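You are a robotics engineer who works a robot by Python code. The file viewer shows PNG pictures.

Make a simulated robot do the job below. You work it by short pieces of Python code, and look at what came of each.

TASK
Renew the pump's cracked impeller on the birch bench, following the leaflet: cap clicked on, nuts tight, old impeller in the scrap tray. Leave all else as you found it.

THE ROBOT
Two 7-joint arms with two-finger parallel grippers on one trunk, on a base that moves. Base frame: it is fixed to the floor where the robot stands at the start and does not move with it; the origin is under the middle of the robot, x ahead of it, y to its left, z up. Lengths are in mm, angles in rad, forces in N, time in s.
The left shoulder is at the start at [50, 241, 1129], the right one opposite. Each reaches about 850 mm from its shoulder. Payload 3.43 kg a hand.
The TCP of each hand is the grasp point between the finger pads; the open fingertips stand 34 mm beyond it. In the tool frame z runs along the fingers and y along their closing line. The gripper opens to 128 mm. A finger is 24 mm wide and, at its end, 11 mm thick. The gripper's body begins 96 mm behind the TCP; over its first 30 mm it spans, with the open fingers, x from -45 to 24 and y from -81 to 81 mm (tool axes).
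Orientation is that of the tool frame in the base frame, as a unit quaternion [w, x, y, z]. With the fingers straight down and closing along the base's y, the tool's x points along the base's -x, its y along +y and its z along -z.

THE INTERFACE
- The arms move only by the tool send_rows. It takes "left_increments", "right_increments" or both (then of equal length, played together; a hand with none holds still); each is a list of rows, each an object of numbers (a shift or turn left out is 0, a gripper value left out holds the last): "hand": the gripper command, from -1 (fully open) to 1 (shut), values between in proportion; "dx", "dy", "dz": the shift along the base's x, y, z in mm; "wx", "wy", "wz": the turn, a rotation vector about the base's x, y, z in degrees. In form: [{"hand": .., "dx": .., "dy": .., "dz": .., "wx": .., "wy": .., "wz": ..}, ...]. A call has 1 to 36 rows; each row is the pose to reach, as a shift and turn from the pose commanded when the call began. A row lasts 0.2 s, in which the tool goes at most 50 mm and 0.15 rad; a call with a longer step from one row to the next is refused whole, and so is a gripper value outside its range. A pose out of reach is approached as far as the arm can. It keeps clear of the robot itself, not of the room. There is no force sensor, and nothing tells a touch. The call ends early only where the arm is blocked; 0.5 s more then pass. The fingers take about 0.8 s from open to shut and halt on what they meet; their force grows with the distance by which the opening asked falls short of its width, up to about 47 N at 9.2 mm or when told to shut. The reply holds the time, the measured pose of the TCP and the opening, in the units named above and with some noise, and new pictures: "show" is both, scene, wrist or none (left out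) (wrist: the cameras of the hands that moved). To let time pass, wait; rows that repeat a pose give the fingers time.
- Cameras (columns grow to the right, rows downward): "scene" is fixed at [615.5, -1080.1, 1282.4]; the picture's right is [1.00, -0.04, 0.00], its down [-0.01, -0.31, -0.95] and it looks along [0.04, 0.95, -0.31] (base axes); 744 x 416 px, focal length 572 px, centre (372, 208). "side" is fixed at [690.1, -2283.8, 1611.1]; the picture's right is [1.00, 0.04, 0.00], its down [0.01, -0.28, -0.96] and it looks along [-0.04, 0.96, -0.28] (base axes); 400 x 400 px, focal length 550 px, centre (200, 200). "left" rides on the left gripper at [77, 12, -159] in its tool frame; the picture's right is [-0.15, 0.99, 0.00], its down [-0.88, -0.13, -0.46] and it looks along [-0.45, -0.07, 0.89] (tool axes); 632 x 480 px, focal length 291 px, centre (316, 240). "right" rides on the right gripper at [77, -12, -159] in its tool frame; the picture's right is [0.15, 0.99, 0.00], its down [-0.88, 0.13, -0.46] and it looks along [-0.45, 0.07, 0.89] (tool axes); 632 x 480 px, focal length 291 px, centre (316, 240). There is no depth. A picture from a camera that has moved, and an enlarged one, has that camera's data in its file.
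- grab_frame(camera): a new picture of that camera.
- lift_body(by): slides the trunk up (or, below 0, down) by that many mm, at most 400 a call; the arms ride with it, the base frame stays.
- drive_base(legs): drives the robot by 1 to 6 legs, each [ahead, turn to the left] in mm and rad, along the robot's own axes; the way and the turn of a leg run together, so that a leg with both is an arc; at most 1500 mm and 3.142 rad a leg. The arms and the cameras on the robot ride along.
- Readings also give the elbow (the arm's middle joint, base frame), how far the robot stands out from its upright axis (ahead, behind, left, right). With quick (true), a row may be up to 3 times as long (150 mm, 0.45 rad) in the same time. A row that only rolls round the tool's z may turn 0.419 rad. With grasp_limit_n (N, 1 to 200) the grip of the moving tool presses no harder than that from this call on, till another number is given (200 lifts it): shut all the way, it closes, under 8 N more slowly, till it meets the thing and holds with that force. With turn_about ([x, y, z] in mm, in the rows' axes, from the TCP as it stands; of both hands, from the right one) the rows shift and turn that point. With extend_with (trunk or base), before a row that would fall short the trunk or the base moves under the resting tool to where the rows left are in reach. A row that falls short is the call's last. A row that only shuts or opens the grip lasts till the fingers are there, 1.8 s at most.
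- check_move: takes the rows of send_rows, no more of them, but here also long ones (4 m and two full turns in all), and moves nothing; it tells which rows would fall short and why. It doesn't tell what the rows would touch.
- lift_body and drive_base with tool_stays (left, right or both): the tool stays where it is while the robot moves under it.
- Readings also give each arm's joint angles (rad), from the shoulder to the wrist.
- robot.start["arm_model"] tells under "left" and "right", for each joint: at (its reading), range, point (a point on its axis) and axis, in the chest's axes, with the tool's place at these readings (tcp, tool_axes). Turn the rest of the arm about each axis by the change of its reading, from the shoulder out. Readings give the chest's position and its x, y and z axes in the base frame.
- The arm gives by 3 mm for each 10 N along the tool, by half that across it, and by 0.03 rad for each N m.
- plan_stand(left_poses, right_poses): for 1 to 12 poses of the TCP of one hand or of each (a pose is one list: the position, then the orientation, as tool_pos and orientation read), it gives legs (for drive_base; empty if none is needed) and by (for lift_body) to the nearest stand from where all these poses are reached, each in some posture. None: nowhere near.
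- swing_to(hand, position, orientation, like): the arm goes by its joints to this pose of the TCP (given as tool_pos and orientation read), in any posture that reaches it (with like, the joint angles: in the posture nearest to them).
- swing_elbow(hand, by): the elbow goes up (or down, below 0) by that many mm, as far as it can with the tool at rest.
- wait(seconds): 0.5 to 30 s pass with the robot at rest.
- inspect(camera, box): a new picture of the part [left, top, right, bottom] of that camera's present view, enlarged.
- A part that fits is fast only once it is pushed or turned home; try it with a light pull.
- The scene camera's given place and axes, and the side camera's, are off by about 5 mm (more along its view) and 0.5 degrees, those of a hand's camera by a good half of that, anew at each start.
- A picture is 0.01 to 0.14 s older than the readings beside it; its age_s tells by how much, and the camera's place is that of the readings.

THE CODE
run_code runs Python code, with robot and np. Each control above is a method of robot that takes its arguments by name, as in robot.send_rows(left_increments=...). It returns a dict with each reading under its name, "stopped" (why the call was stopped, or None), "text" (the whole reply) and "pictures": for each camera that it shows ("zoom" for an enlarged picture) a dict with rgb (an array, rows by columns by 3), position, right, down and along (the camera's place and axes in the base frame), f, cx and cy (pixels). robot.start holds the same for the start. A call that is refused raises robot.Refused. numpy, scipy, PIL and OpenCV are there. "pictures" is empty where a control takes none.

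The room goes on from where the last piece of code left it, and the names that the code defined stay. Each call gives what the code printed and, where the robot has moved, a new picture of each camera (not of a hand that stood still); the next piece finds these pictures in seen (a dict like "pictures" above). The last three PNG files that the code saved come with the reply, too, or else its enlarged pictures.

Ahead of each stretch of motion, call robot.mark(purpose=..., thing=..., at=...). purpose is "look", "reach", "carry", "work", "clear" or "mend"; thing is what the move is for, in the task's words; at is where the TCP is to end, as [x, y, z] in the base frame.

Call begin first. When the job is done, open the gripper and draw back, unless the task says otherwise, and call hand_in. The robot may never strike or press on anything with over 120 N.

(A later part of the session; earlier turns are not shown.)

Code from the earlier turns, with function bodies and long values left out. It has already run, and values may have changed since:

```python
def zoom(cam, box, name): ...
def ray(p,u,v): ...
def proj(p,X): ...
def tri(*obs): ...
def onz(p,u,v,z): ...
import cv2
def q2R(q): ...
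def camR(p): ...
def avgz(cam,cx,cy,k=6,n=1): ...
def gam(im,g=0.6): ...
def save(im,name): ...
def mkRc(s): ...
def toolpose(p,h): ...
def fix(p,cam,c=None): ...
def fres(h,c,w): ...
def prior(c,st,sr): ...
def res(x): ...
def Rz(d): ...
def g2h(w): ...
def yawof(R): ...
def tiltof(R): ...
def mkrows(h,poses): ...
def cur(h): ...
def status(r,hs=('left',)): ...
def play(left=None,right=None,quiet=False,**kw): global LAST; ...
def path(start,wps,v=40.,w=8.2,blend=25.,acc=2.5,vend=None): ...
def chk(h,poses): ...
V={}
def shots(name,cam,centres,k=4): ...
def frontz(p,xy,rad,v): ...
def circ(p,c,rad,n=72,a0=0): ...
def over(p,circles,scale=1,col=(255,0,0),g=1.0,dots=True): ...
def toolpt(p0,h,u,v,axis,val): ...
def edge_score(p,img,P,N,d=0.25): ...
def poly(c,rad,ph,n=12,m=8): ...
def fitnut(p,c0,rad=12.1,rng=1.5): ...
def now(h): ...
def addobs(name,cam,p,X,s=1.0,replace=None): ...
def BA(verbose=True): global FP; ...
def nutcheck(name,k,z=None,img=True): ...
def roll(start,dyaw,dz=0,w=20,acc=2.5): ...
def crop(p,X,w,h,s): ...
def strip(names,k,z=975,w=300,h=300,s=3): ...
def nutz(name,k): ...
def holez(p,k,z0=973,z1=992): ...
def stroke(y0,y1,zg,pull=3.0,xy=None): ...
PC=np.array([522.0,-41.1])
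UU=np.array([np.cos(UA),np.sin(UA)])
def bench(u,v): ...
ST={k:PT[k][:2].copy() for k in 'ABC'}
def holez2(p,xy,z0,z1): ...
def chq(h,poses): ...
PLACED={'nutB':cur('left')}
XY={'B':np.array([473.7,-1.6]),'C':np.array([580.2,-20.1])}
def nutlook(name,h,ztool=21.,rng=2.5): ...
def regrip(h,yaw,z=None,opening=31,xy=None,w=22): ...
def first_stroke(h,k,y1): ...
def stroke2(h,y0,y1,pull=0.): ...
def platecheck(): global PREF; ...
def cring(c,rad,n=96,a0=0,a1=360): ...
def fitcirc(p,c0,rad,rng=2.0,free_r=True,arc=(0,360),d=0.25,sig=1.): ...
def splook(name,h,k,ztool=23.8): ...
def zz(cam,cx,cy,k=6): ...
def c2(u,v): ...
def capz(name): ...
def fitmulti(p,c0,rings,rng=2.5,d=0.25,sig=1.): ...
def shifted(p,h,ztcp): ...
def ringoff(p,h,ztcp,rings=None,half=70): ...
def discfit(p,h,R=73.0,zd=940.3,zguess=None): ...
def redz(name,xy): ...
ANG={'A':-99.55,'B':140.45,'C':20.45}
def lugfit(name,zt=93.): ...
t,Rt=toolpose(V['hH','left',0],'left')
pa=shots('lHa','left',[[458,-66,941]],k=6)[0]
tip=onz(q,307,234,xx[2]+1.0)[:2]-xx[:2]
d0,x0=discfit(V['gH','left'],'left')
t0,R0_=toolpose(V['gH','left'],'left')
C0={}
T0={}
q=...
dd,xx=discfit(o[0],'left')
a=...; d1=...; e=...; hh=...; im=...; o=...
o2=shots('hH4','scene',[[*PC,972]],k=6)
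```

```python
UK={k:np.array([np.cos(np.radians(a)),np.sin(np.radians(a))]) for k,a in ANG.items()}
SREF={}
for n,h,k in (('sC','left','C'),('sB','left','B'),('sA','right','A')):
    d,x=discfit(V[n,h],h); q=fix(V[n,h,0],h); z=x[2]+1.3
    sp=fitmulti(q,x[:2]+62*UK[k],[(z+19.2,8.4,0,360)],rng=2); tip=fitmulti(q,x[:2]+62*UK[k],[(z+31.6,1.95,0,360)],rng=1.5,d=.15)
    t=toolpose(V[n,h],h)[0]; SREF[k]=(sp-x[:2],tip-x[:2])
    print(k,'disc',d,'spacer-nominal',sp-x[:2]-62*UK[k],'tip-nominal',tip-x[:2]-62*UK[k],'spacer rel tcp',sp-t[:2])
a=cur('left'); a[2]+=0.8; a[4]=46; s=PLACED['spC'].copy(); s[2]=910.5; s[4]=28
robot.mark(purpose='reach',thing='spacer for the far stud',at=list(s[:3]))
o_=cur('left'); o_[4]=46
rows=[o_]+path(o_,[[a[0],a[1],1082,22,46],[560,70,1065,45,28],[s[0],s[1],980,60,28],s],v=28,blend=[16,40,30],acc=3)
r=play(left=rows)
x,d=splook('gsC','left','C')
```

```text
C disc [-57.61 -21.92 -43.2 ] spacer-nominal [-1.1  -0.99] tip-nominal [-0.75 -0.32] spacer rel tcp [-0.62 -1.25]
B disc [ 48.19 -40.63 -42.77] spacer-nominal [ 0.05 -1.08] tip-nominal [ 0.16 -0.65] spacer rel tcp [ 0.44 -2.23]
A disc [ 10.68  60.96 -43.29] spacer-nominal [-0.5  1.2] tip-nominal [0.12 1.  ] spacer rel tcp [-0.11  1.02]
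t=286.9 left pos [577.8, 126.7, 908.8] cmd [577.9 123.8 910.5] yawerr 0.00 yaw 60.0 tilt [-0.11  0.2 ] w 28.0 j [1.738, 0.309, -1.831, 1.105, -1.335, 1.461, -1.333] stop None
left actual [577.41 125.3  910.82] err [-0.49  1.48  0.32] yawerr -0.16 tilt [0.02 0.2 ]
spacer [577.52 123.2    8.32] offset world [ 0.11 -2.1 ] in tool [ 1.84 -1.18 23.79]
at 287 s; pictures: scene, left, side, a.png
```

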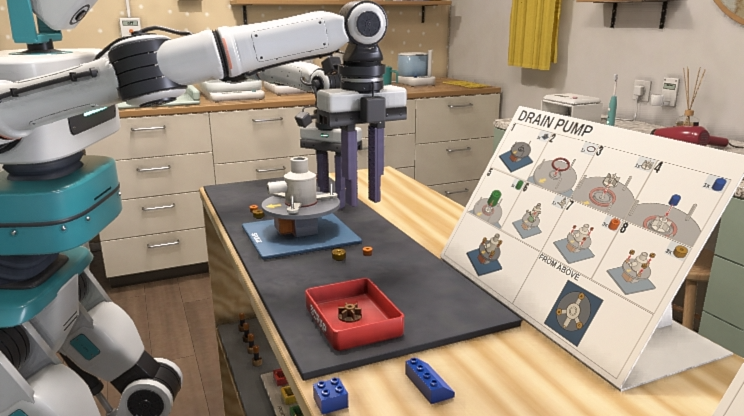

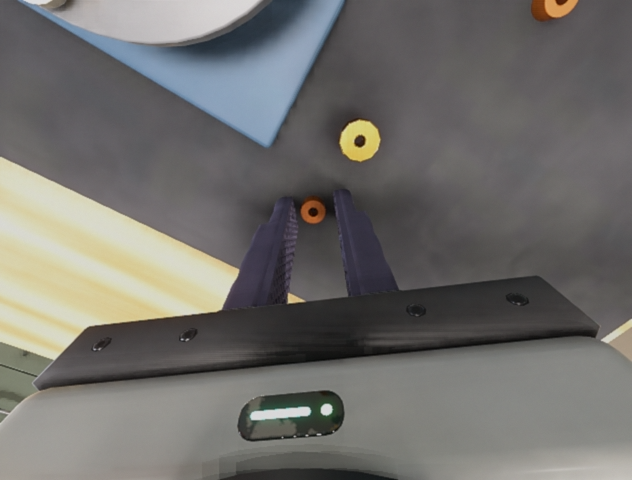

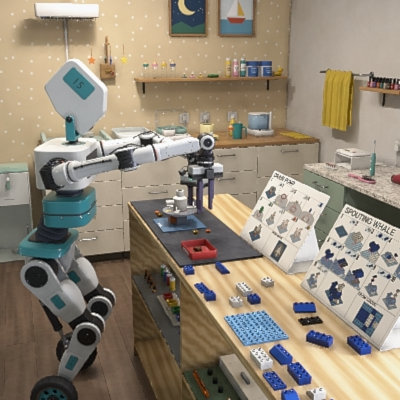

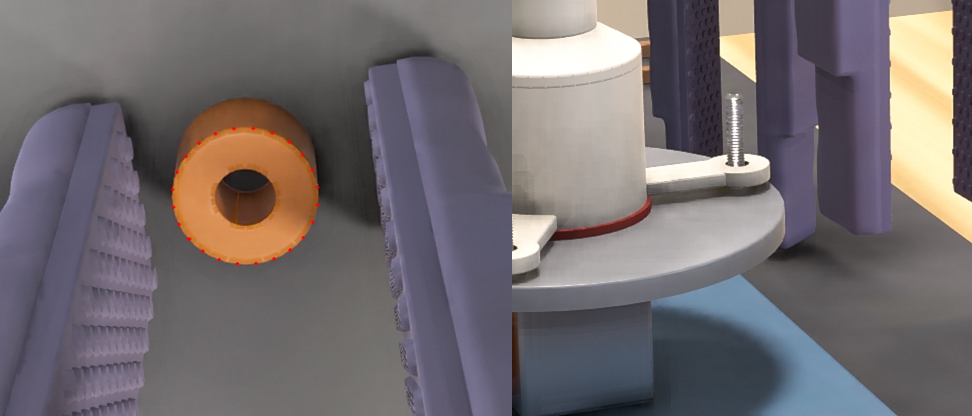

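```python
RD=73.5
def studrel(p,h,k):
    d,x=discfit(p,h,R=RD); return d[:2]+62*UK[k], 940.3-d[2]
for n,h,k in (('sC','left','C'),('sB','left','B'),('sA','right','A')):
    s,zt=studrel(V[n,h],h,k); q,t,Rt=shifted(V[n,h,0],h,zt)
    sp=fitmulti(q,t[:2]+s,[(960.8,8.4,0,360)],rng=2); tip=fitmulti(q,t[:2]+s,[(973,1.95,0,360)],rng=1.5,d=.15)
    SREF[k]=tip-t[:2]-s
    print(k,'tcp z',round(zt,2),'spacer-nominal',sp-t[:2]-s,'tip-nominal',SREF[k])
def hovercheck(name,h,k,part,ztool):
    t,Rt=now(h); p=robot.grab_frame(camera=h)['pictures'][h]; V[name,h,'full']=p
    s,zt=studrel(p,h,k); s=s+SREF[k]
    o=shots(name,h,[[t[0],t[1],t[2]-ztool-8]],k=6); q,t,Rt=shifted(o[0],h,zt); z=zt-ztool
    if part=='sp': c=fitmulti(q,t,[(z-.2,8.4,0,360),(z-.2,3.5,0,360)],rng=3); cs=[([*c,z-.2],8.4,24),([*c,z-.2],3.5,12)]
    else:
        x=fitnut(q,[t[0],t[1],z-.3],rng=2.5); c=x[:2]; cs=[([*c,z-.3],x[3],12,x[2])]; print('nut phase in tool %.1f r %.2f'%((x[2]-yawof(Rt))%30,x[3]))
    need=s-(c-t[:2]); print('tcp z %.1f'%zt,'part top %.1f'%z,'part rel tcp',c-t[:2],'in tool',(Rt.T@np.r_[c-t[:2],0])[:2],'stud rel tcp',s,'NEED',need)
    o2=shots(name,'scene',[[*ST[k],975]],k=6)
    save(np.hstack([over(q,cs,g=.8)[60:420,116:516],strip([name],k,z=973,w=360,h=360,s=2.6)]),'a.png')
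    return need,zt
a=cur('left'); a[4]=0
robot.mark(purpose='carry',thing='spacer for the far stud',at=[*XY['C'],985])
rows=[a]+path(a,[[a[0],a[1]-8,1010,60,0],[582,20,1036,60,0],[580.2,-19.2,1032,60,0],[580.2,-19.2,1012,60,0]],v=22,blend=[35,20,10],acc=3)
r=play(left=rows,grasp_limit_n=20)
need,zt=hovercheck('hsC','left','C','sp',24.0)
```

```text
C tcp z 984.9 spacer-nominal [-0.68 -0.79] tip-nominal [-0.24 -0.04]
B tcp z 984.46 spacer-nominal [-0.27 -0.77] tip-nominal [-0.13 -0.21]
A tcp z 985.0 spacer-nominal [-0.56  0.67] tip-nominal [0.47 0.49]
t=291.5 left pos [580.6, -18.3, 1012.2] cmd [ 580.2  -19.2 1012. ] yawerr -0.10 yaw 60.0 tilt [0.04 0.16] w 16.0 j [1.834, -0.22, -1.754, 0.473, -1.243, 1.693, -1.407] stop None
left actual [ 581.14  -19.48 1013.38] err [ 0.94 -0.28  1.38] yawerr -0.03 tilt [0.07 0.2 ]
tcp z 1012.4 part top 988.4 part rel tcp [-1.01 -1.38] in tool [1.7  0.19] stud rel tcp [-0.45 -0.1 ] NEED [0.56 1.27]
at 292 s; pictures: scene, left, side, a.png
```

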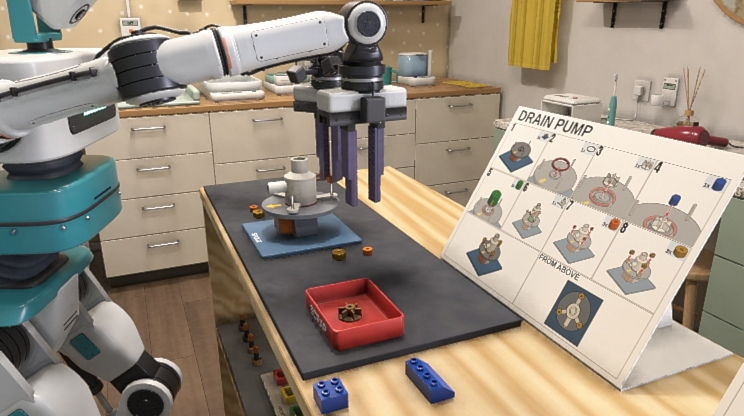

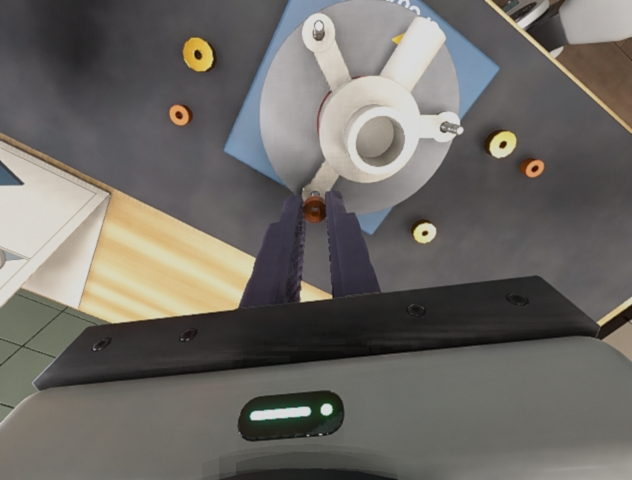

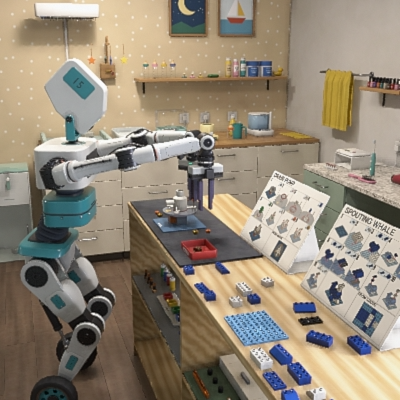

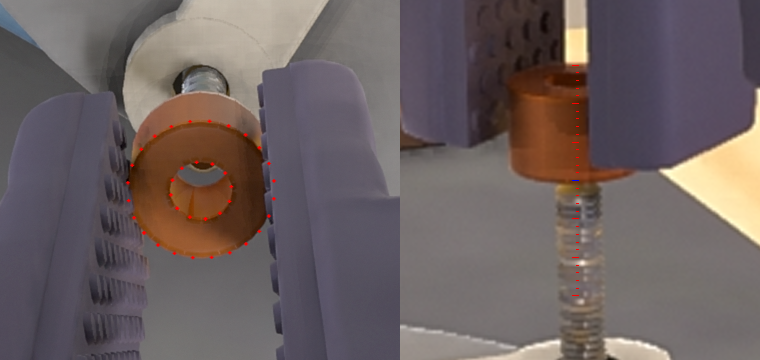

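```python
def tcpz(h):
    p=robot.grab_frame(camera=h)['pictures'][h]; d,x=discfit(p,h,R=RD); return 940.3-d[2]
def slip_on(h,k,corr,zt0,enter,zend,name):
    a=cur(h); e=a+[corr[0],corr[1],0,0,0]
    r=play(**{h:[e+[0,0,-enter*f,0,0] for f in (.12,.4,.72,1)]},quiet=True)
    z1=tcpz(h); print('went down',round(zt0-z1,2),'of',enter)
    if zt0-z1>enter-1.3:
        a=cur(h); e=a.copy(); e[2]=zend
        r=play(**{h:path(a,[e],v=7,acc=1.5)}); print('tcp z',round(tcpz(h),2)); ok=True
    else: ok=False
    t,Rt=now(h); o=shots(name,h,[[t[0],t[1],t[2]-30]],k=6); shots(name,'scene',[[*ST[k],965]],k=6)
    save(np.hstack([gam(o[0]['rgb'],.8)[60:420,116:516],strip([name],k,z=961,w=360,h=360,s=2.6)]),'a.png')
    return ok
slip_on('left','C',[0.3,0.8],zt,7,984.2,'dsC')
```

```text
went down 7.13 of 7
t=294.1 left pos [580.7, -18.2, 983.8] cmd [580.5 -18.4 984.2] yawerr 0.00 yaw 60.0 tilt [0. 0.] w 16.0 j [1.796, -0.187, -1.765, 0.546, -1.257, 1.641, -1.374] stop None
tcp z 985.61
left actual [581.3  -18.64 986.56] err [ 0.8  -0.24  2.36] yawerr -0.03 tilt [0.02 0.04]
at 294 s; pictures: scene, left, side, a.png
```

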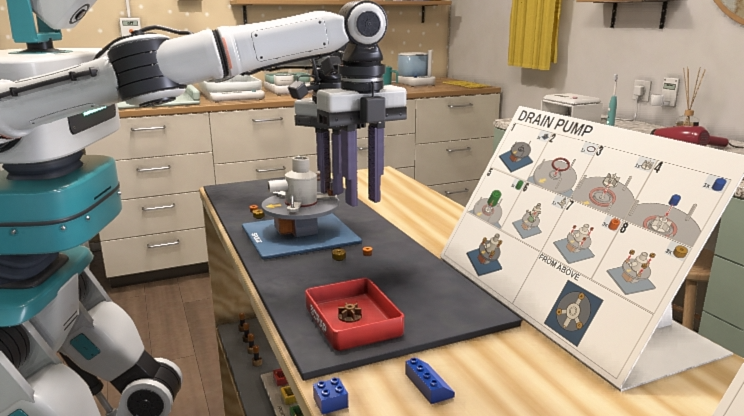

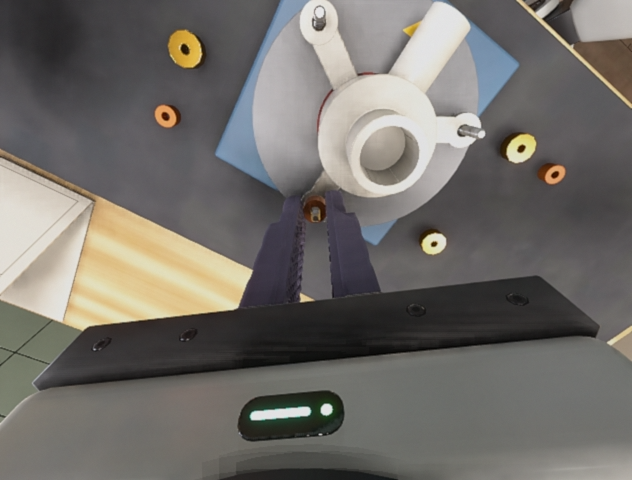

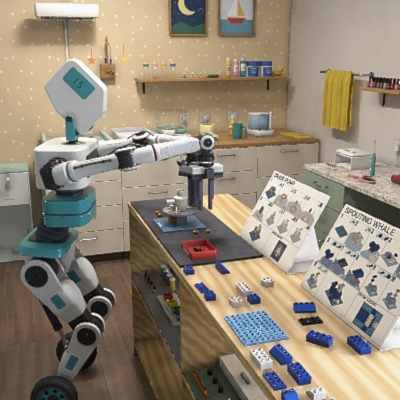

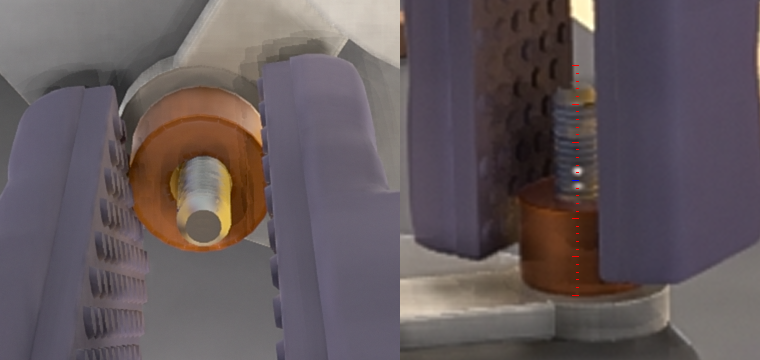

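```python
o_=cur('left'); o_[4]=27; s=PLACED['spB'].copy(); s[2]=910.5; s[4]=28
robot.mark(purpose='reach',thing='spacer for the near-left stud',at=list(s[:3]))
rows=[o_]+path(o_,[[o_[0],o_[1],1028,60,27],[560,40,1030,66,28],[s[0]+25,s[1]-8,1000,86,28],[s[0],s[1],950,90,28],s],v=28,blend=[14,30,35,15],acc=3)
r=play(left=rows)
x,d=splook('gsB','left','B')
shots('cmpC','scene',[[*ST['C'],965]],k=6)
save(strip(['sC','dsC','cmpC'],'C',z=961,w=300,h=330,s=2.6),'c.png')
if np.linalg.norm(d[:2])<3:
    a=cur('left'); a[4]=0
    robot.mark(purpose='carry',thing='spacer for the near-left stud',at=[*XY['B'],985])
    Hh=XY['B']+[0,0.3]
    rows=[a]+path(a,[[a[0]+4,a[1]-6,1005,90,0],[*(Hh+[-12,22]),1036,90,0],[*Hh,1030,90,0],[*Hh,1012,90,0]],v=22,blend=[35,20,9],acc=3)
    r=play(left=rows,grasp_limit_n=20)
    need,zt=hovercheck('hsB','left','B','sp',24.4)
```

```text
t=298.4 left pos [406.8, 113.4, 910.7] cmd [405.8 113.  910.5] yawerr -0.32 yaw 90.0 tilt [0.24 0.24] w 27.0 j [1.913, 0.557, -1.911, 1.936, -1.353, 1.333, -0.272] stop None
left actual [406.97 113.71 912.81] err [1.14 0.69 2.31] yawerr -0.18 tilt [0.23 0.34]
spacer [405.7  110.11   8.29] offset world [-1.27 -3.6 ] in tool [ 3.75  1.35 23.77]
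at 298 s; pictures: scene, left, side, a.png, c.png
```

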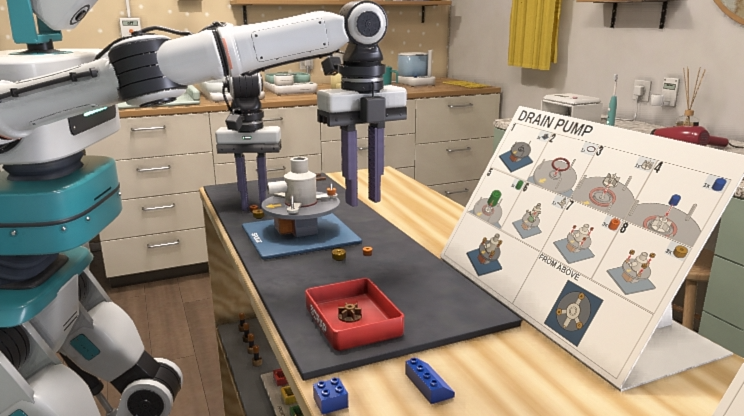

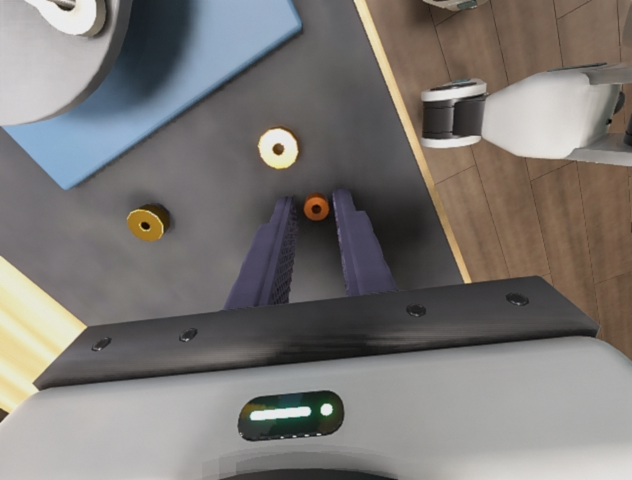

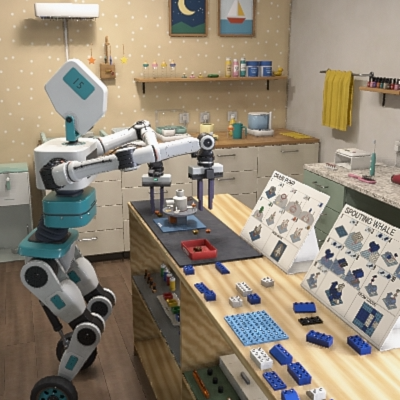

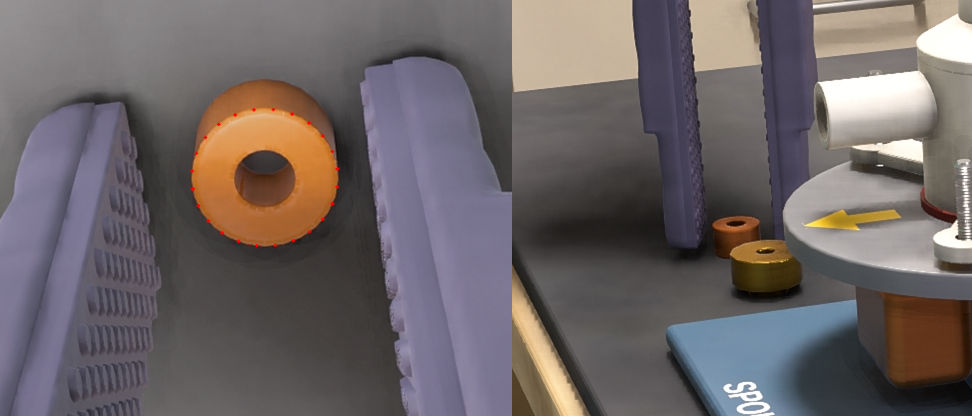

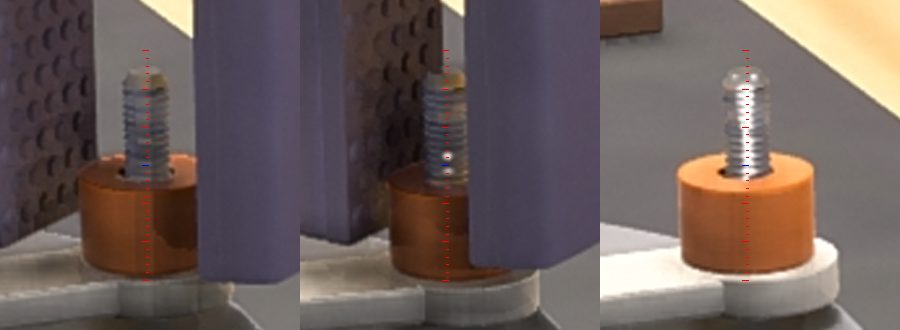

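```python
a=cur('left')+[-0.9,-2.0,0,0,0]; g=a.copy(); g[4]=0
robot.mark(purpose='carry',thing='spacer for the near-left stud',at=[*XY['B'],985])
Hh=XY['B']+[0,0.8]
rows=[a,g]+path(g,[[a[0]+4,a[1]-6,1005,90,0],[*(Hh+[-12,22]),1036,90,0],[*Hh,1030,90,0],[*Hh,1012.3,90,0]],v=22,blend=[35,20,9],acc=3)
r=play(left=rows,grasp_limit_n=20)
need,zt=hovercheck('hsB','left','B','sp',25.2)
```

```text
t=302.6 left pos [474.0, 0.3, 1010.8] cmd [ 473.7   -0.8 1012.3] yawerr -0.40 yaw 90.0 tilt [0.24 0.24] w 14.9 j [1.986, 0.14, -1.772, 1.344, -1.143, 1.539, -0.421] stop None
left actual [ 473.51   -0.24 1012.53] err [-0.19  0.56  0.23] yawerr -0.19 tilt [0.2  0.29]
tcp z 1012.4 part top 987.2 part rel tcp [-0.04 -0.62] in tool [0.62 0.03] stud rel tcp [ 0.74 -0.84] NEED [ 0.77 -0.22]
at 303 s; pictures: scene, left, side, a.png
```

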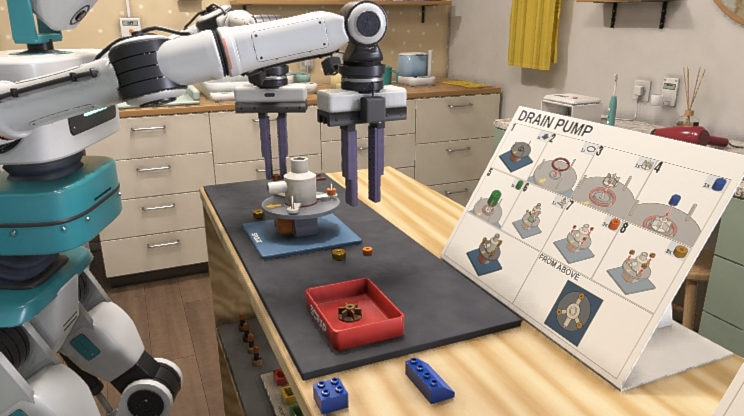

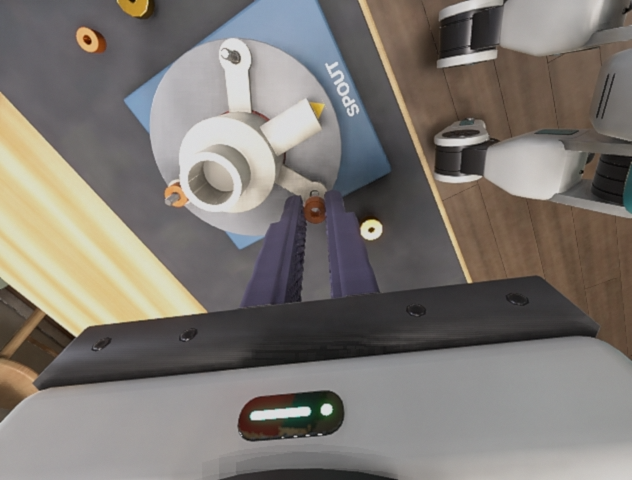

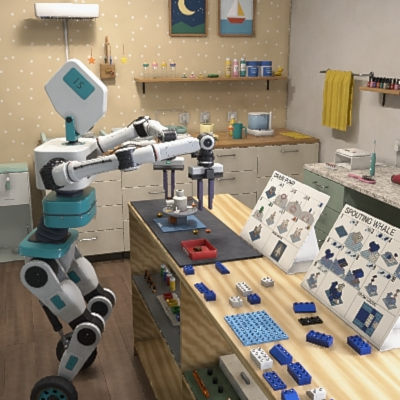

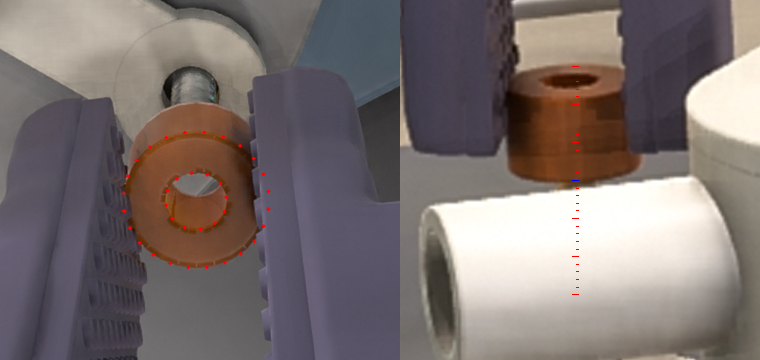

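```python
ok=slip_on('left','B',[0.7,-0.5],zt,6.5,985.0,'dsB')
```

```text
went down 5.62 of 6.5
t=305.0 left pos [474.0, -0.8, 986.1] cmd [474.4  -1.3 985. ] yawerr -0.16 yaw 90.0 tilt [ 0.32 -0.  ] w 14.9 j [1.948, 0.148, -1.794, 1.379, -1.178, 1.491, -0.401] stop None
tcp z 986.46
left actual [474.14  -2.48 987.08] err [-0.26 -1.18  2.08] yawerr -0.21 tilt [0.23 0.1 ]
at 305 s; pictures: scene, left, side, a.png
```

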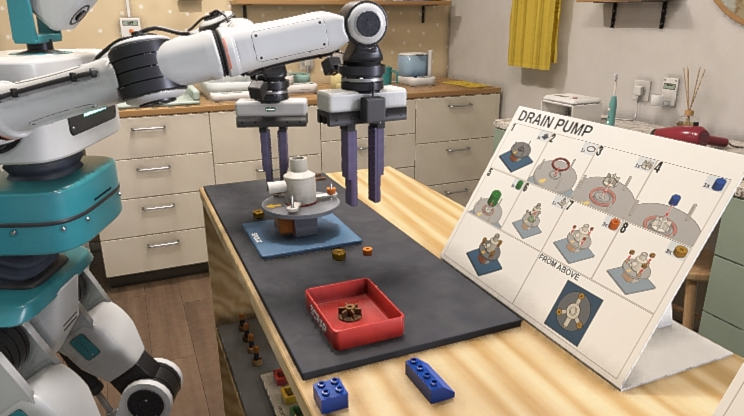

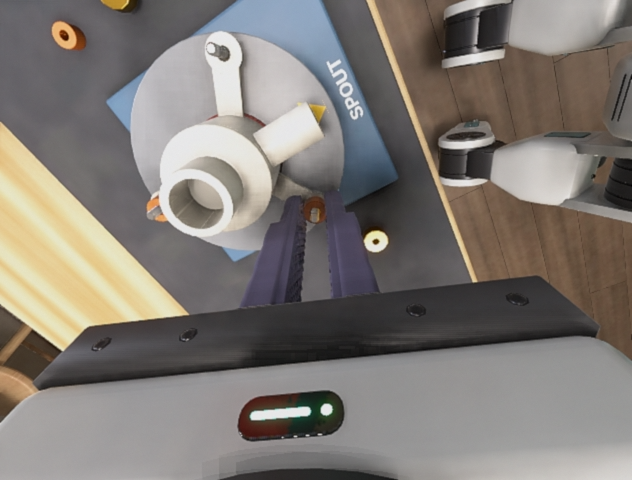

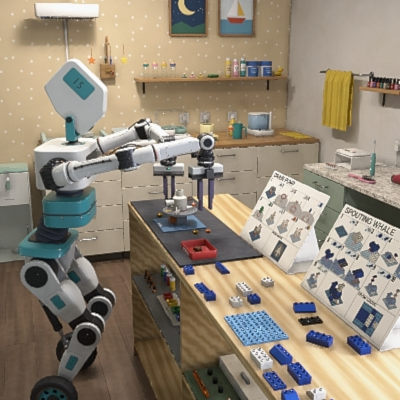

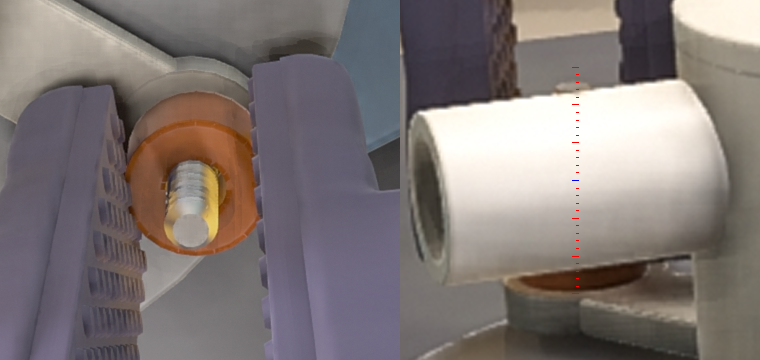

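```python
o_=cur('left'); o_[4]=27; s=PLACED['spA'].copy(); s[2]=910.6; s[4]=28; b=cur('right')
robot.mark(purpose='reach',thing='spacer for the right stud',at=list(s[:3]))
play(left=[o_],quiet=True)
L=path(o_,[[o_[0],o_[1],1028,92,27],[425,125,1020,111,35]],v=24,blend=18,acc=3)
Rr_=path(b,[[s[0],s[1]-4,975,-65,28],s],v=18,blend=25,acc=3)
r=play(left=L,right=Rr_)
x,d=splook('gsA','right','A',ztool=24.8)
```

```text
t=308.5 left pos [425.1, 127.3, 1018.0] cmd [ 425.  125. 1020.] yawerr 0.10 yaw 111.0 tilt [-0.03  0.16] w 33.9 j [2.105, 0.571, -1.831, 1.789, -1.129, 1.522, -0.054] stop None
t=308.5 right pos [645.0, -139.0, 911.1] cmd [ 644.1 -139.6  910.6] yawerr -0.09 yaw -65.0 tilt [-0.1   0.06] w 28.3 j [1.639, 0.035, -1.752, 0.422, -1.377, 1.56, -1.628] stop None
right actual [ 643.7  -139.76  910.04] err [-0.42 -0.12 -0.56] yawerr -0.02 tilt [-0.08  0.09]
spacer [ 642.31 -139.81    8.46] offset world [-1.4  -0.05] in tool [ 0.49 -1.27 24.8 ]
at 309 s; pictures: scene, right, left, side, a.png
```

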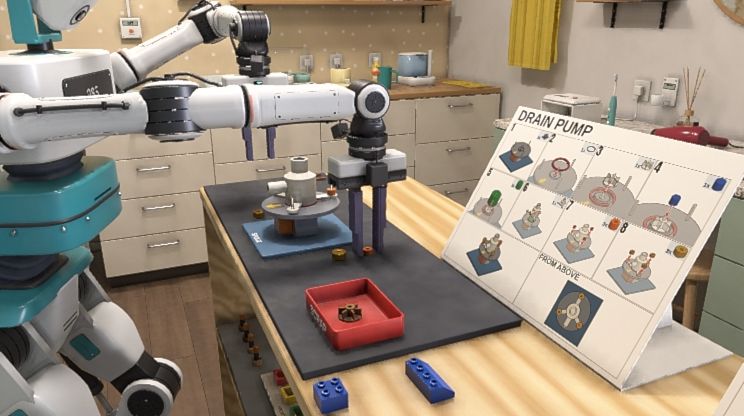

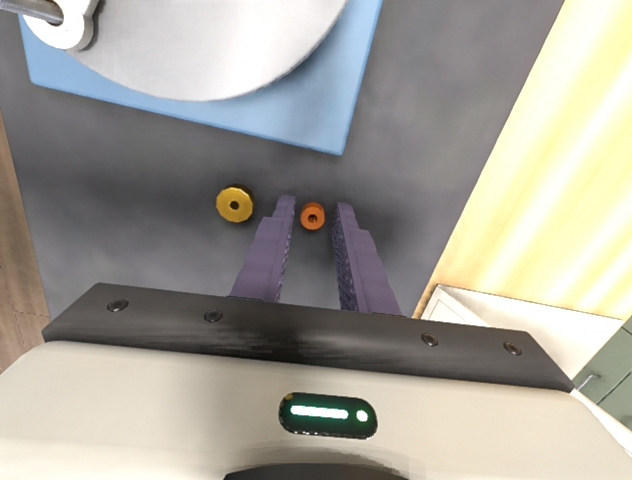

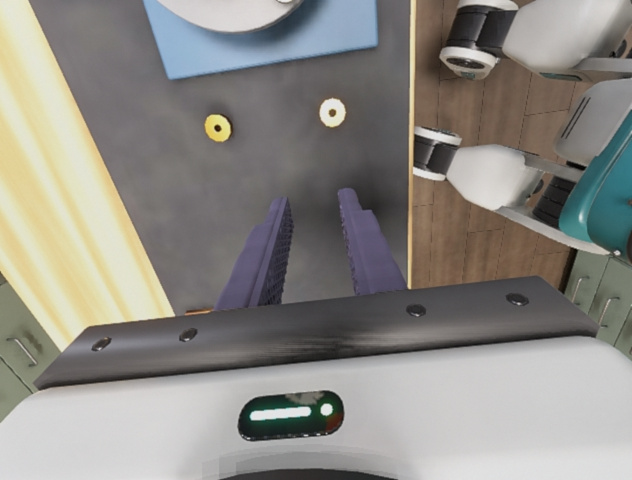

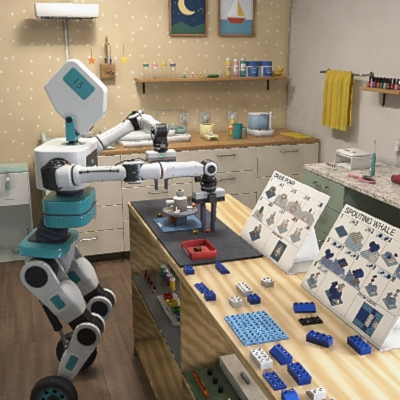

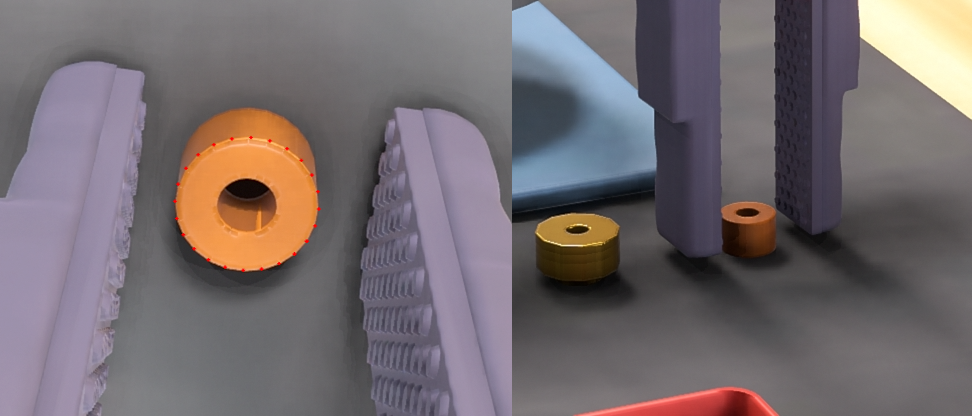

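```python
g=cur('right'); g[4]=0
robot.mark(purpose='carry',thing='spacer for the right stud',at=[*XY['A'],985])
Hh=XY['A']+[0.2,0]
rows=[g]+path(g,[[g[0]-8,g[1],1005,-70,0],[*(Hh+[30,-12]),1036,-86,0],[*Hh,1030,-90,0],[*Hh,1012.3,-90,0]],v=22,blend=[35,22,9],acc=3)
r=play(right=rows,grasp_limit_n=20)
need,zt=hovercheck('hsA','right','A','sp',25.5)
```

```text
t=312.9 right pos [512.6, -103.2, 1011.2] cmd [ 510.9 -103.8 1012.3] yawerr 0.00 yaw -90.0 tilt [-0.32  0.  ] w 15.3 j [1.932, 0.386, -1.745, 1.375, -1.232, 1.607, -0.606] stop None
right actual [ 511.35 -103.68 1011.57] err [ 0.45  0.12 -0.73] yawerr -0.10 tilt [-0.33  0.05]
tcp z 1013.5 part top 988.0 part rel tcp [-0.44  0.14] in tool [ 0.14 -0.44] stud rel tcp [1.12 1.56] NEED [1.56 1.42]
at 313 s; pictures: scene, right, side, a.png
```

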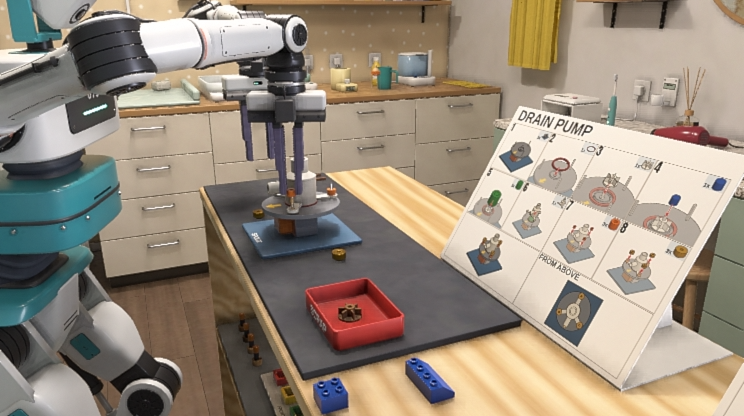

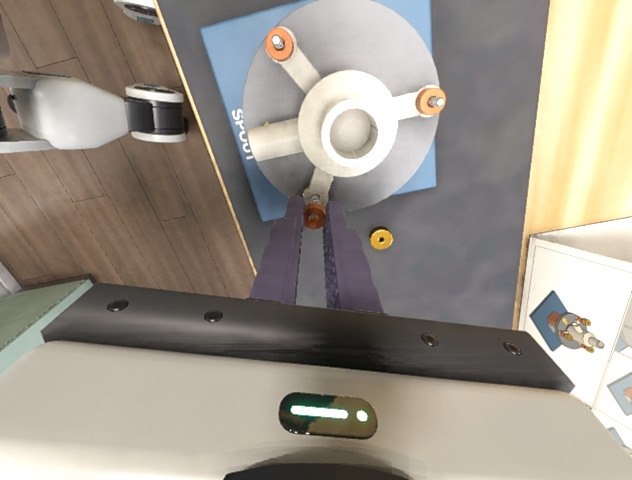

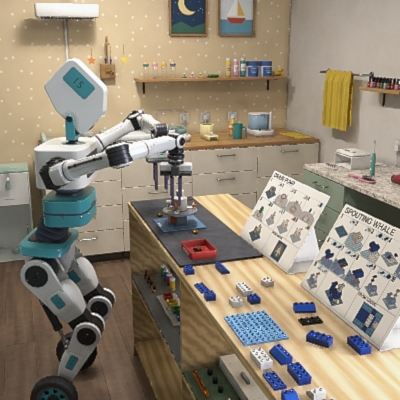

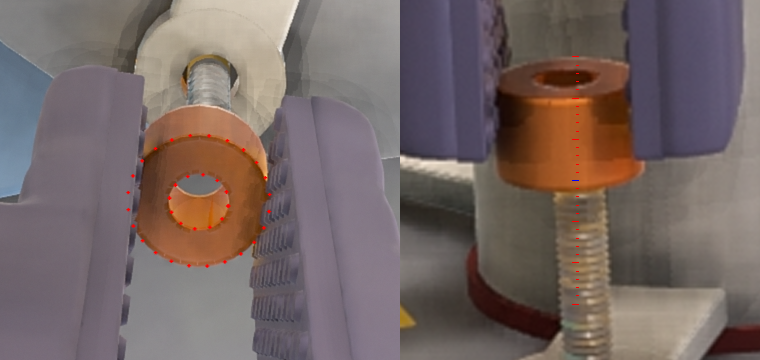

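```python
for ztcp in (1011.5,1012.5,1013.5):
    q,t,Rt=shifted(V['hsA','right',0],'right',ztcp); qf,_,_=shifted(V['hsA','right','full'],'right',ztcp)
    c=fitmulti(q,t,[(985.6,8.4,0,360)],rng=3)
    dc=fitmulti(qf,t[:2]+[11,61],[(940.3,RD,0,360)],rng=3,d=.5,sig=.6)
    lug=fitmulti(q,t,[(948.7,10.3,0,60),(948.7,10.3,110,180),(948.7,3.8,20,160)],rng=3)
    print(ztcp,'spacer',c-t[:2],'stud by disc',dc+62*UK['A']+SREF['A']-t[:2],'lug',lug-t[:2])
```

```text
1011.5 spacer [-0.41  0.07] stud by disc [0.64 1.69] lug [0.5  2.39]
1012.5 spacer [-0.37 -0.35] stud by disc [0.86 1.61] lug [0.56 2.08]
1013.5 spacer [-0.29 -0.77] stud by disc [1.01 1.57] lug [0.62 1.76]
at 313 s; pictures: none, as the robot has not moved
```

```python
ok=slip_on('right','A',[1.0,1.55],zt,6.0,985.4,'dsA')
```

```text
went down 5.62 of 6.0
t=315.2 right pos [513.1, -101.5, 985.0] cmd [ 511.9 -102.2  985.4] yawerr -0.16 yaw -90.0 tilt [ 0.16 -0.  ] w 15.3 j [1.892, 0.391, -1.763, 1.408, -1.272, 1.553, -0.583] stop None
tcp z 986.28
right actual [511.66 -99.56 984.22] err [-0.24  2.69 -1.18] yawerr -0.06 tilt [ 0.23 -0.05]
at 315 s; pictures: scene, right, side, a.png
```

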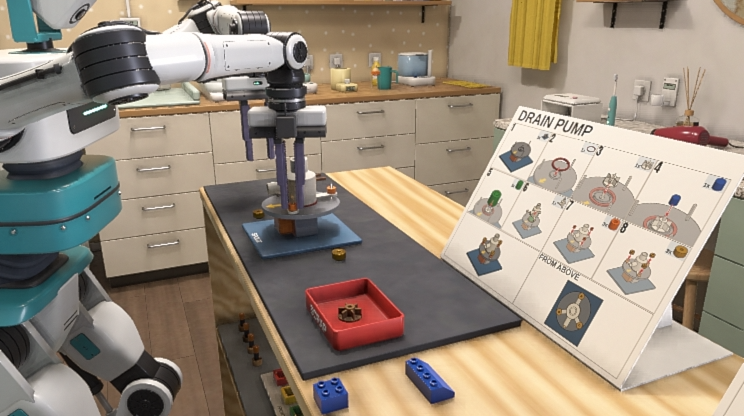

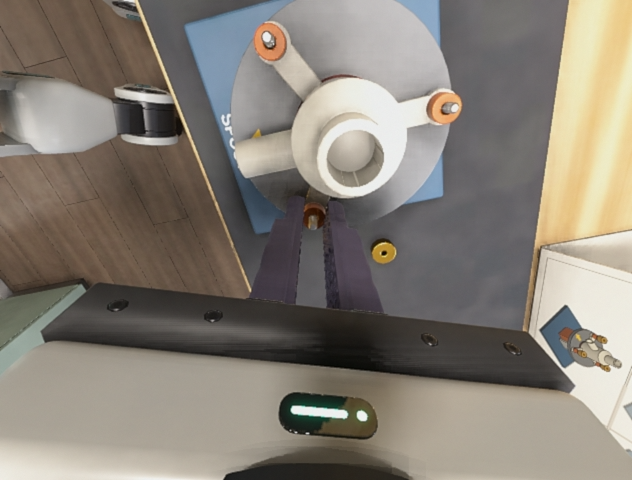

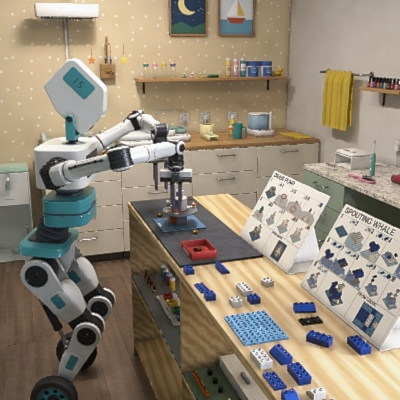

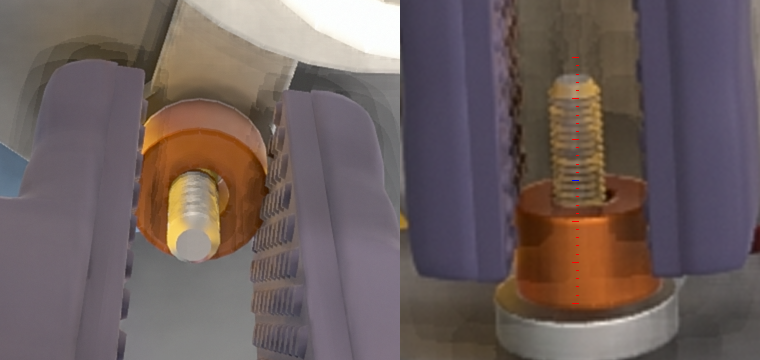

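```python
o_=cur('right'); o_[4]=27; s=PLACED['nutA'].copy(); s[2]=910.2; s[4]=35
robot.mark(purpose='reach',thing='nut for the right stud',at=list(s[:3]))
rows=[o_]+path(o_,[[o_[0],o_[1],1026,-88,27],[s[0]-12,s[1]+6,1005,-55,35],[s[0],s[1],945,-45,35],s],v=24,blend=[14,35,14],acc=3)
r=play(right=rows,grasp_limit_n=200)
x,d=nutlook('gnA','right',ztool=21.6)
shots('cmpA','scene',[[*ST['A'],965]],k=6)
save(strip(['sA','cmpA'],'A',z=961,w=300,h=330,s=2.6),'c.png')
```

```text
t=319.0 right pos [593.3, -158.7, 908.5] cmd [ 592.6 -158.9  910.2] yawerr 0.08 yaw -45.0 tilt [0.26 0.02] w 35.2 j [1.682, 0.358, -1.742, 1.051, -1.415, 1.504, -1.677] stop None
right actual [ 590.66 -158.28  908.48] err [-1.94  0.58 -1.72] yawerr -0.08 tilt [0.2  0.17]
nut [ 592.3  -159.53    8.1    12.52] offset world [ 1.65 -1.25] in tool [-2.04  0.18 21.6 ] phase in tool 23.2
at 319 s; pictures: scene, right, side, a.png, c.png
```

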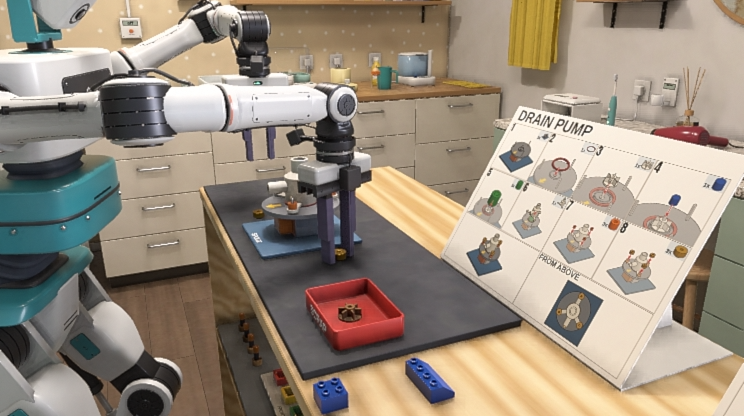

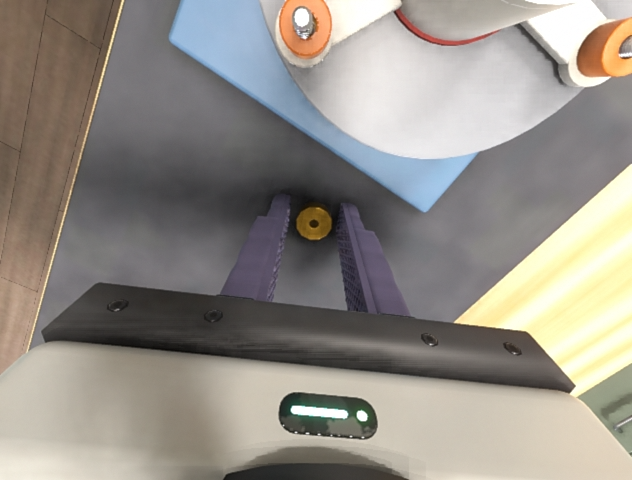

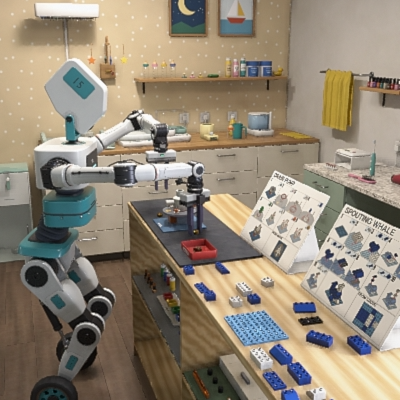

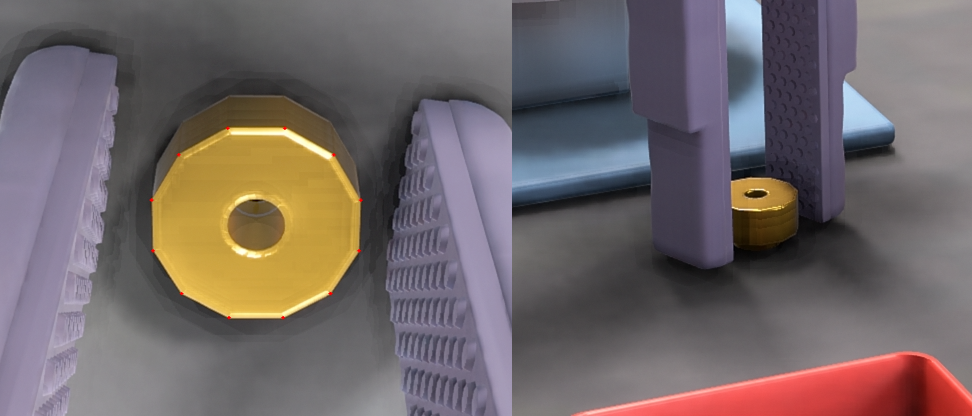

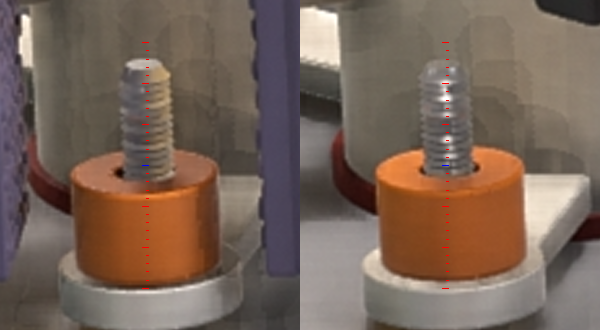

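```python
a=cur('right')+[1.2,-0.9,0,0,0]; g=a.copy(); g[4]=0
Hh=np.array([511.2,-102.8])
robot.mark(purpose='carry',thing='nut for the right stud',at=[*Hh,1000])
rows=[a,g]+path(g,[[g[0]-6,g[1]+2,1005,-20,0],[*(Hh+[22,-16]),1036,22,0],[*Hh,1030,35.4,0],[*Hh,1011.6,35.4,0]],v=22,blend=[35,20,9],acc=3)
r=play(right=rows)
need,zt=hovercheck('hnA','right','A','nut',21.0)
```

```text
t=323.0 right pos [511.1, -103.1, 1009.9] cmd [ 511.2 -102.8 1011.6] yawerr -0.23 yaw 35.4 tilt [-0.18  0.18] w 22.1 j [1.834, 0.396, -1.593, 1.379, -1.344, 1.691, -2.761] stop None
right actual [ 510.38 -103.05 1011.21] err [-0.82 -0.25 -0.39] yawerr -0.26 tilt [-0.11  0.23]
nut phase in tool 20.7 r 12.42
tcp z 1009.2 part top 988.2 part rel tcp [-0.35 -0.42] in tool [ 0.53 -0.15] stud rel tcp [0.88 0.83] NEED [1.23 1.26]
at 323 s; pictures: scene, right, side, a.png
```

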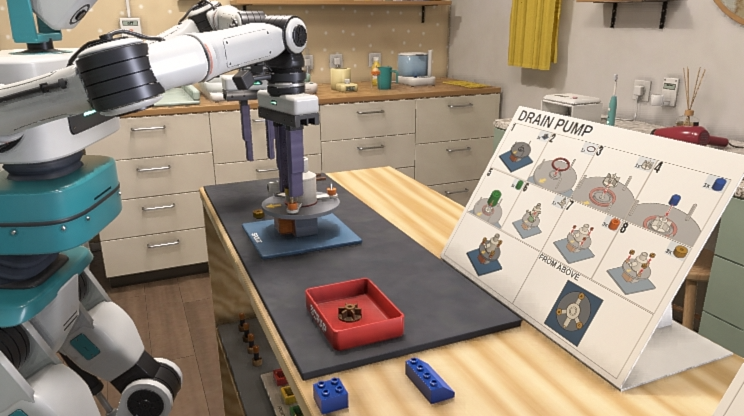

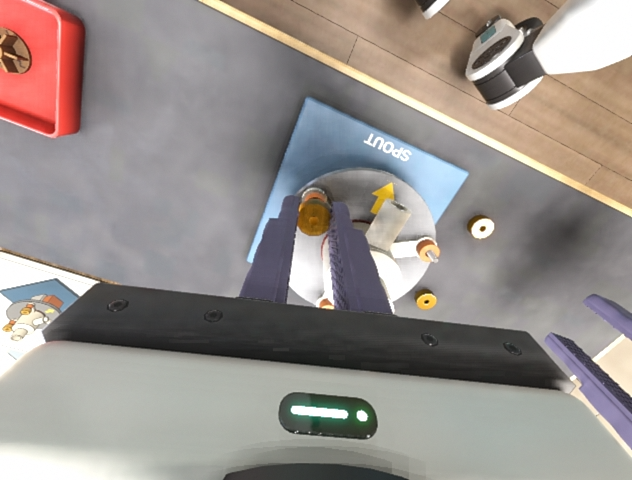

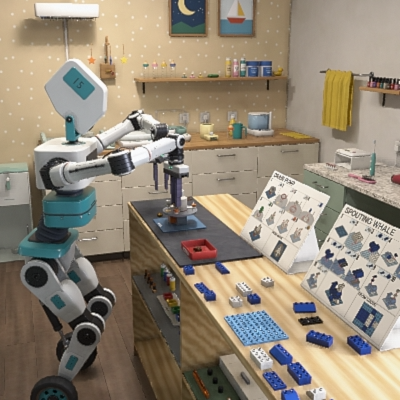

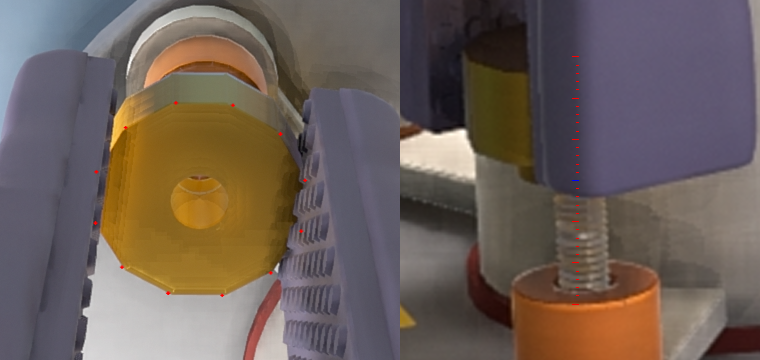

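```python
def cross(name,h,k,ztop,zs_):
    for ztcp in zs_:
        q,t,Rt=shifted(V[name,h,0],h,ztcp); qf,_,_=shifted(V[name,h,'full'],h,ztcp); cd=yawof(Rt)+180
        x=fitnut(q,[t[0],t[1],ztop-.3],rng=2)
        dc=fitmulti(qf,t[:2]-62*UK[k],[(940.3,RD,0,360)],rng=3,d=.5,sig=.6)
        sp=fitmulti(q,t,[(959.5,8.4,cd-60,cd+60),(949,8.4,cd-50,cd+50)],rng=2.5)
        lug=fitmulti(q,t,[(948.7,10.3,cd-70,cd+70),(944,10.3,cd-50,cd+50)],rng=2.5)
        print(ztcp,'nut',x[:2]-t[:2],'r %.2f'%x[3],'stud by disc',dc+62*UK[k]-t[:2],'spacer',sp-t[:2],'lug',lug-t[:2])
    save(over(q,[([*sp,959.5],8.4,24),([*lug,948.7],10.3,24),([*x[:2],ztop-.3],x[3],12,x[2])],g=.8),'b.png')
cross('hnA','right','A',988.8,(1009,1011,1010))
```

```text
1009 nut [-0.62 -0.65] r 12.37 stud by disc [0.45 0.44] spacer [-0.16  1.02] lug [-0.22  0.28]
1011 nut [ 0.02 -0.04] r 12.51 stud by disc [0.71 1.52] spacer [0.3 1.5] lug [0.26 0.68]
1010 nut [-0.3  -0.34] r 12.44 stud by disc [0.51 0.91] spacer [0.08 1.25] lug [0.01 0.5 ]
at 323 s; pictures: b.png
```

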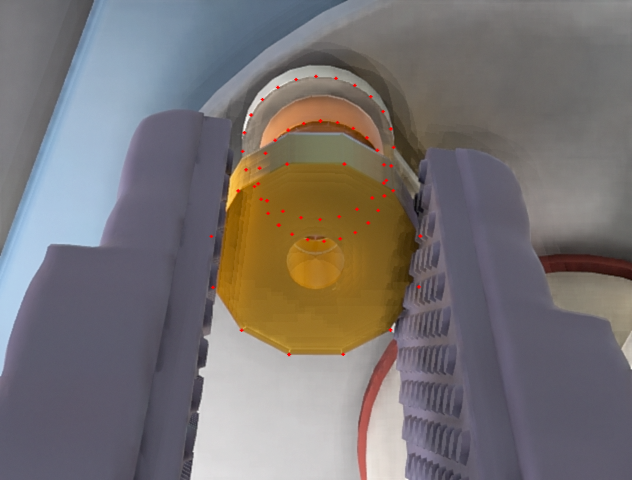

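```python
def nut_on(h,k,corr,enter,zend,name):
    z0=tcpz(h); a=cur(h); e=a+[corr[0],corr[1],0,0,0]
    r=play(**{h:[e+[0,0,-enter*f,0,0] for f in (.12,.4,.72,1)]},quiet=True)
    z1=tcpz(h); print('went down',round(z0-z1,2),'of',enter); ok=z0-z1>enter-1.5
    if ok:
        a=cur(h); e=a.copy(); e[2]=zend
        r=play(**{h:path(a,[e],v=3,acc=1)}); print('went down in all',round(z0-tcpz(h),2))
    t,Rt=now(h); o=shots(name,h,[[t[0],t[1],t[2]-30]],k=6); shots(name,'scene',[[*ST[k],970]],k=6)
    save(np.hstack([gam(o[0]['rgb'],.8)[60:420,116:516],strip([name],k,z=973,w=360,h=360,s=2.6)]),'a.png')
    return ok
nut_on('right','A',[0.5,1.0],5.5,1000.8,'dnA')
```

```text
went down 3.69 of 5.5
right actual [ 509.17 -102.81 1006.75] err [-2.53 -1.01  0.65] yawerr -0.12 tilt [-0.18  0.12]
at 324 s; pictures: scene, right, side, a.png
```

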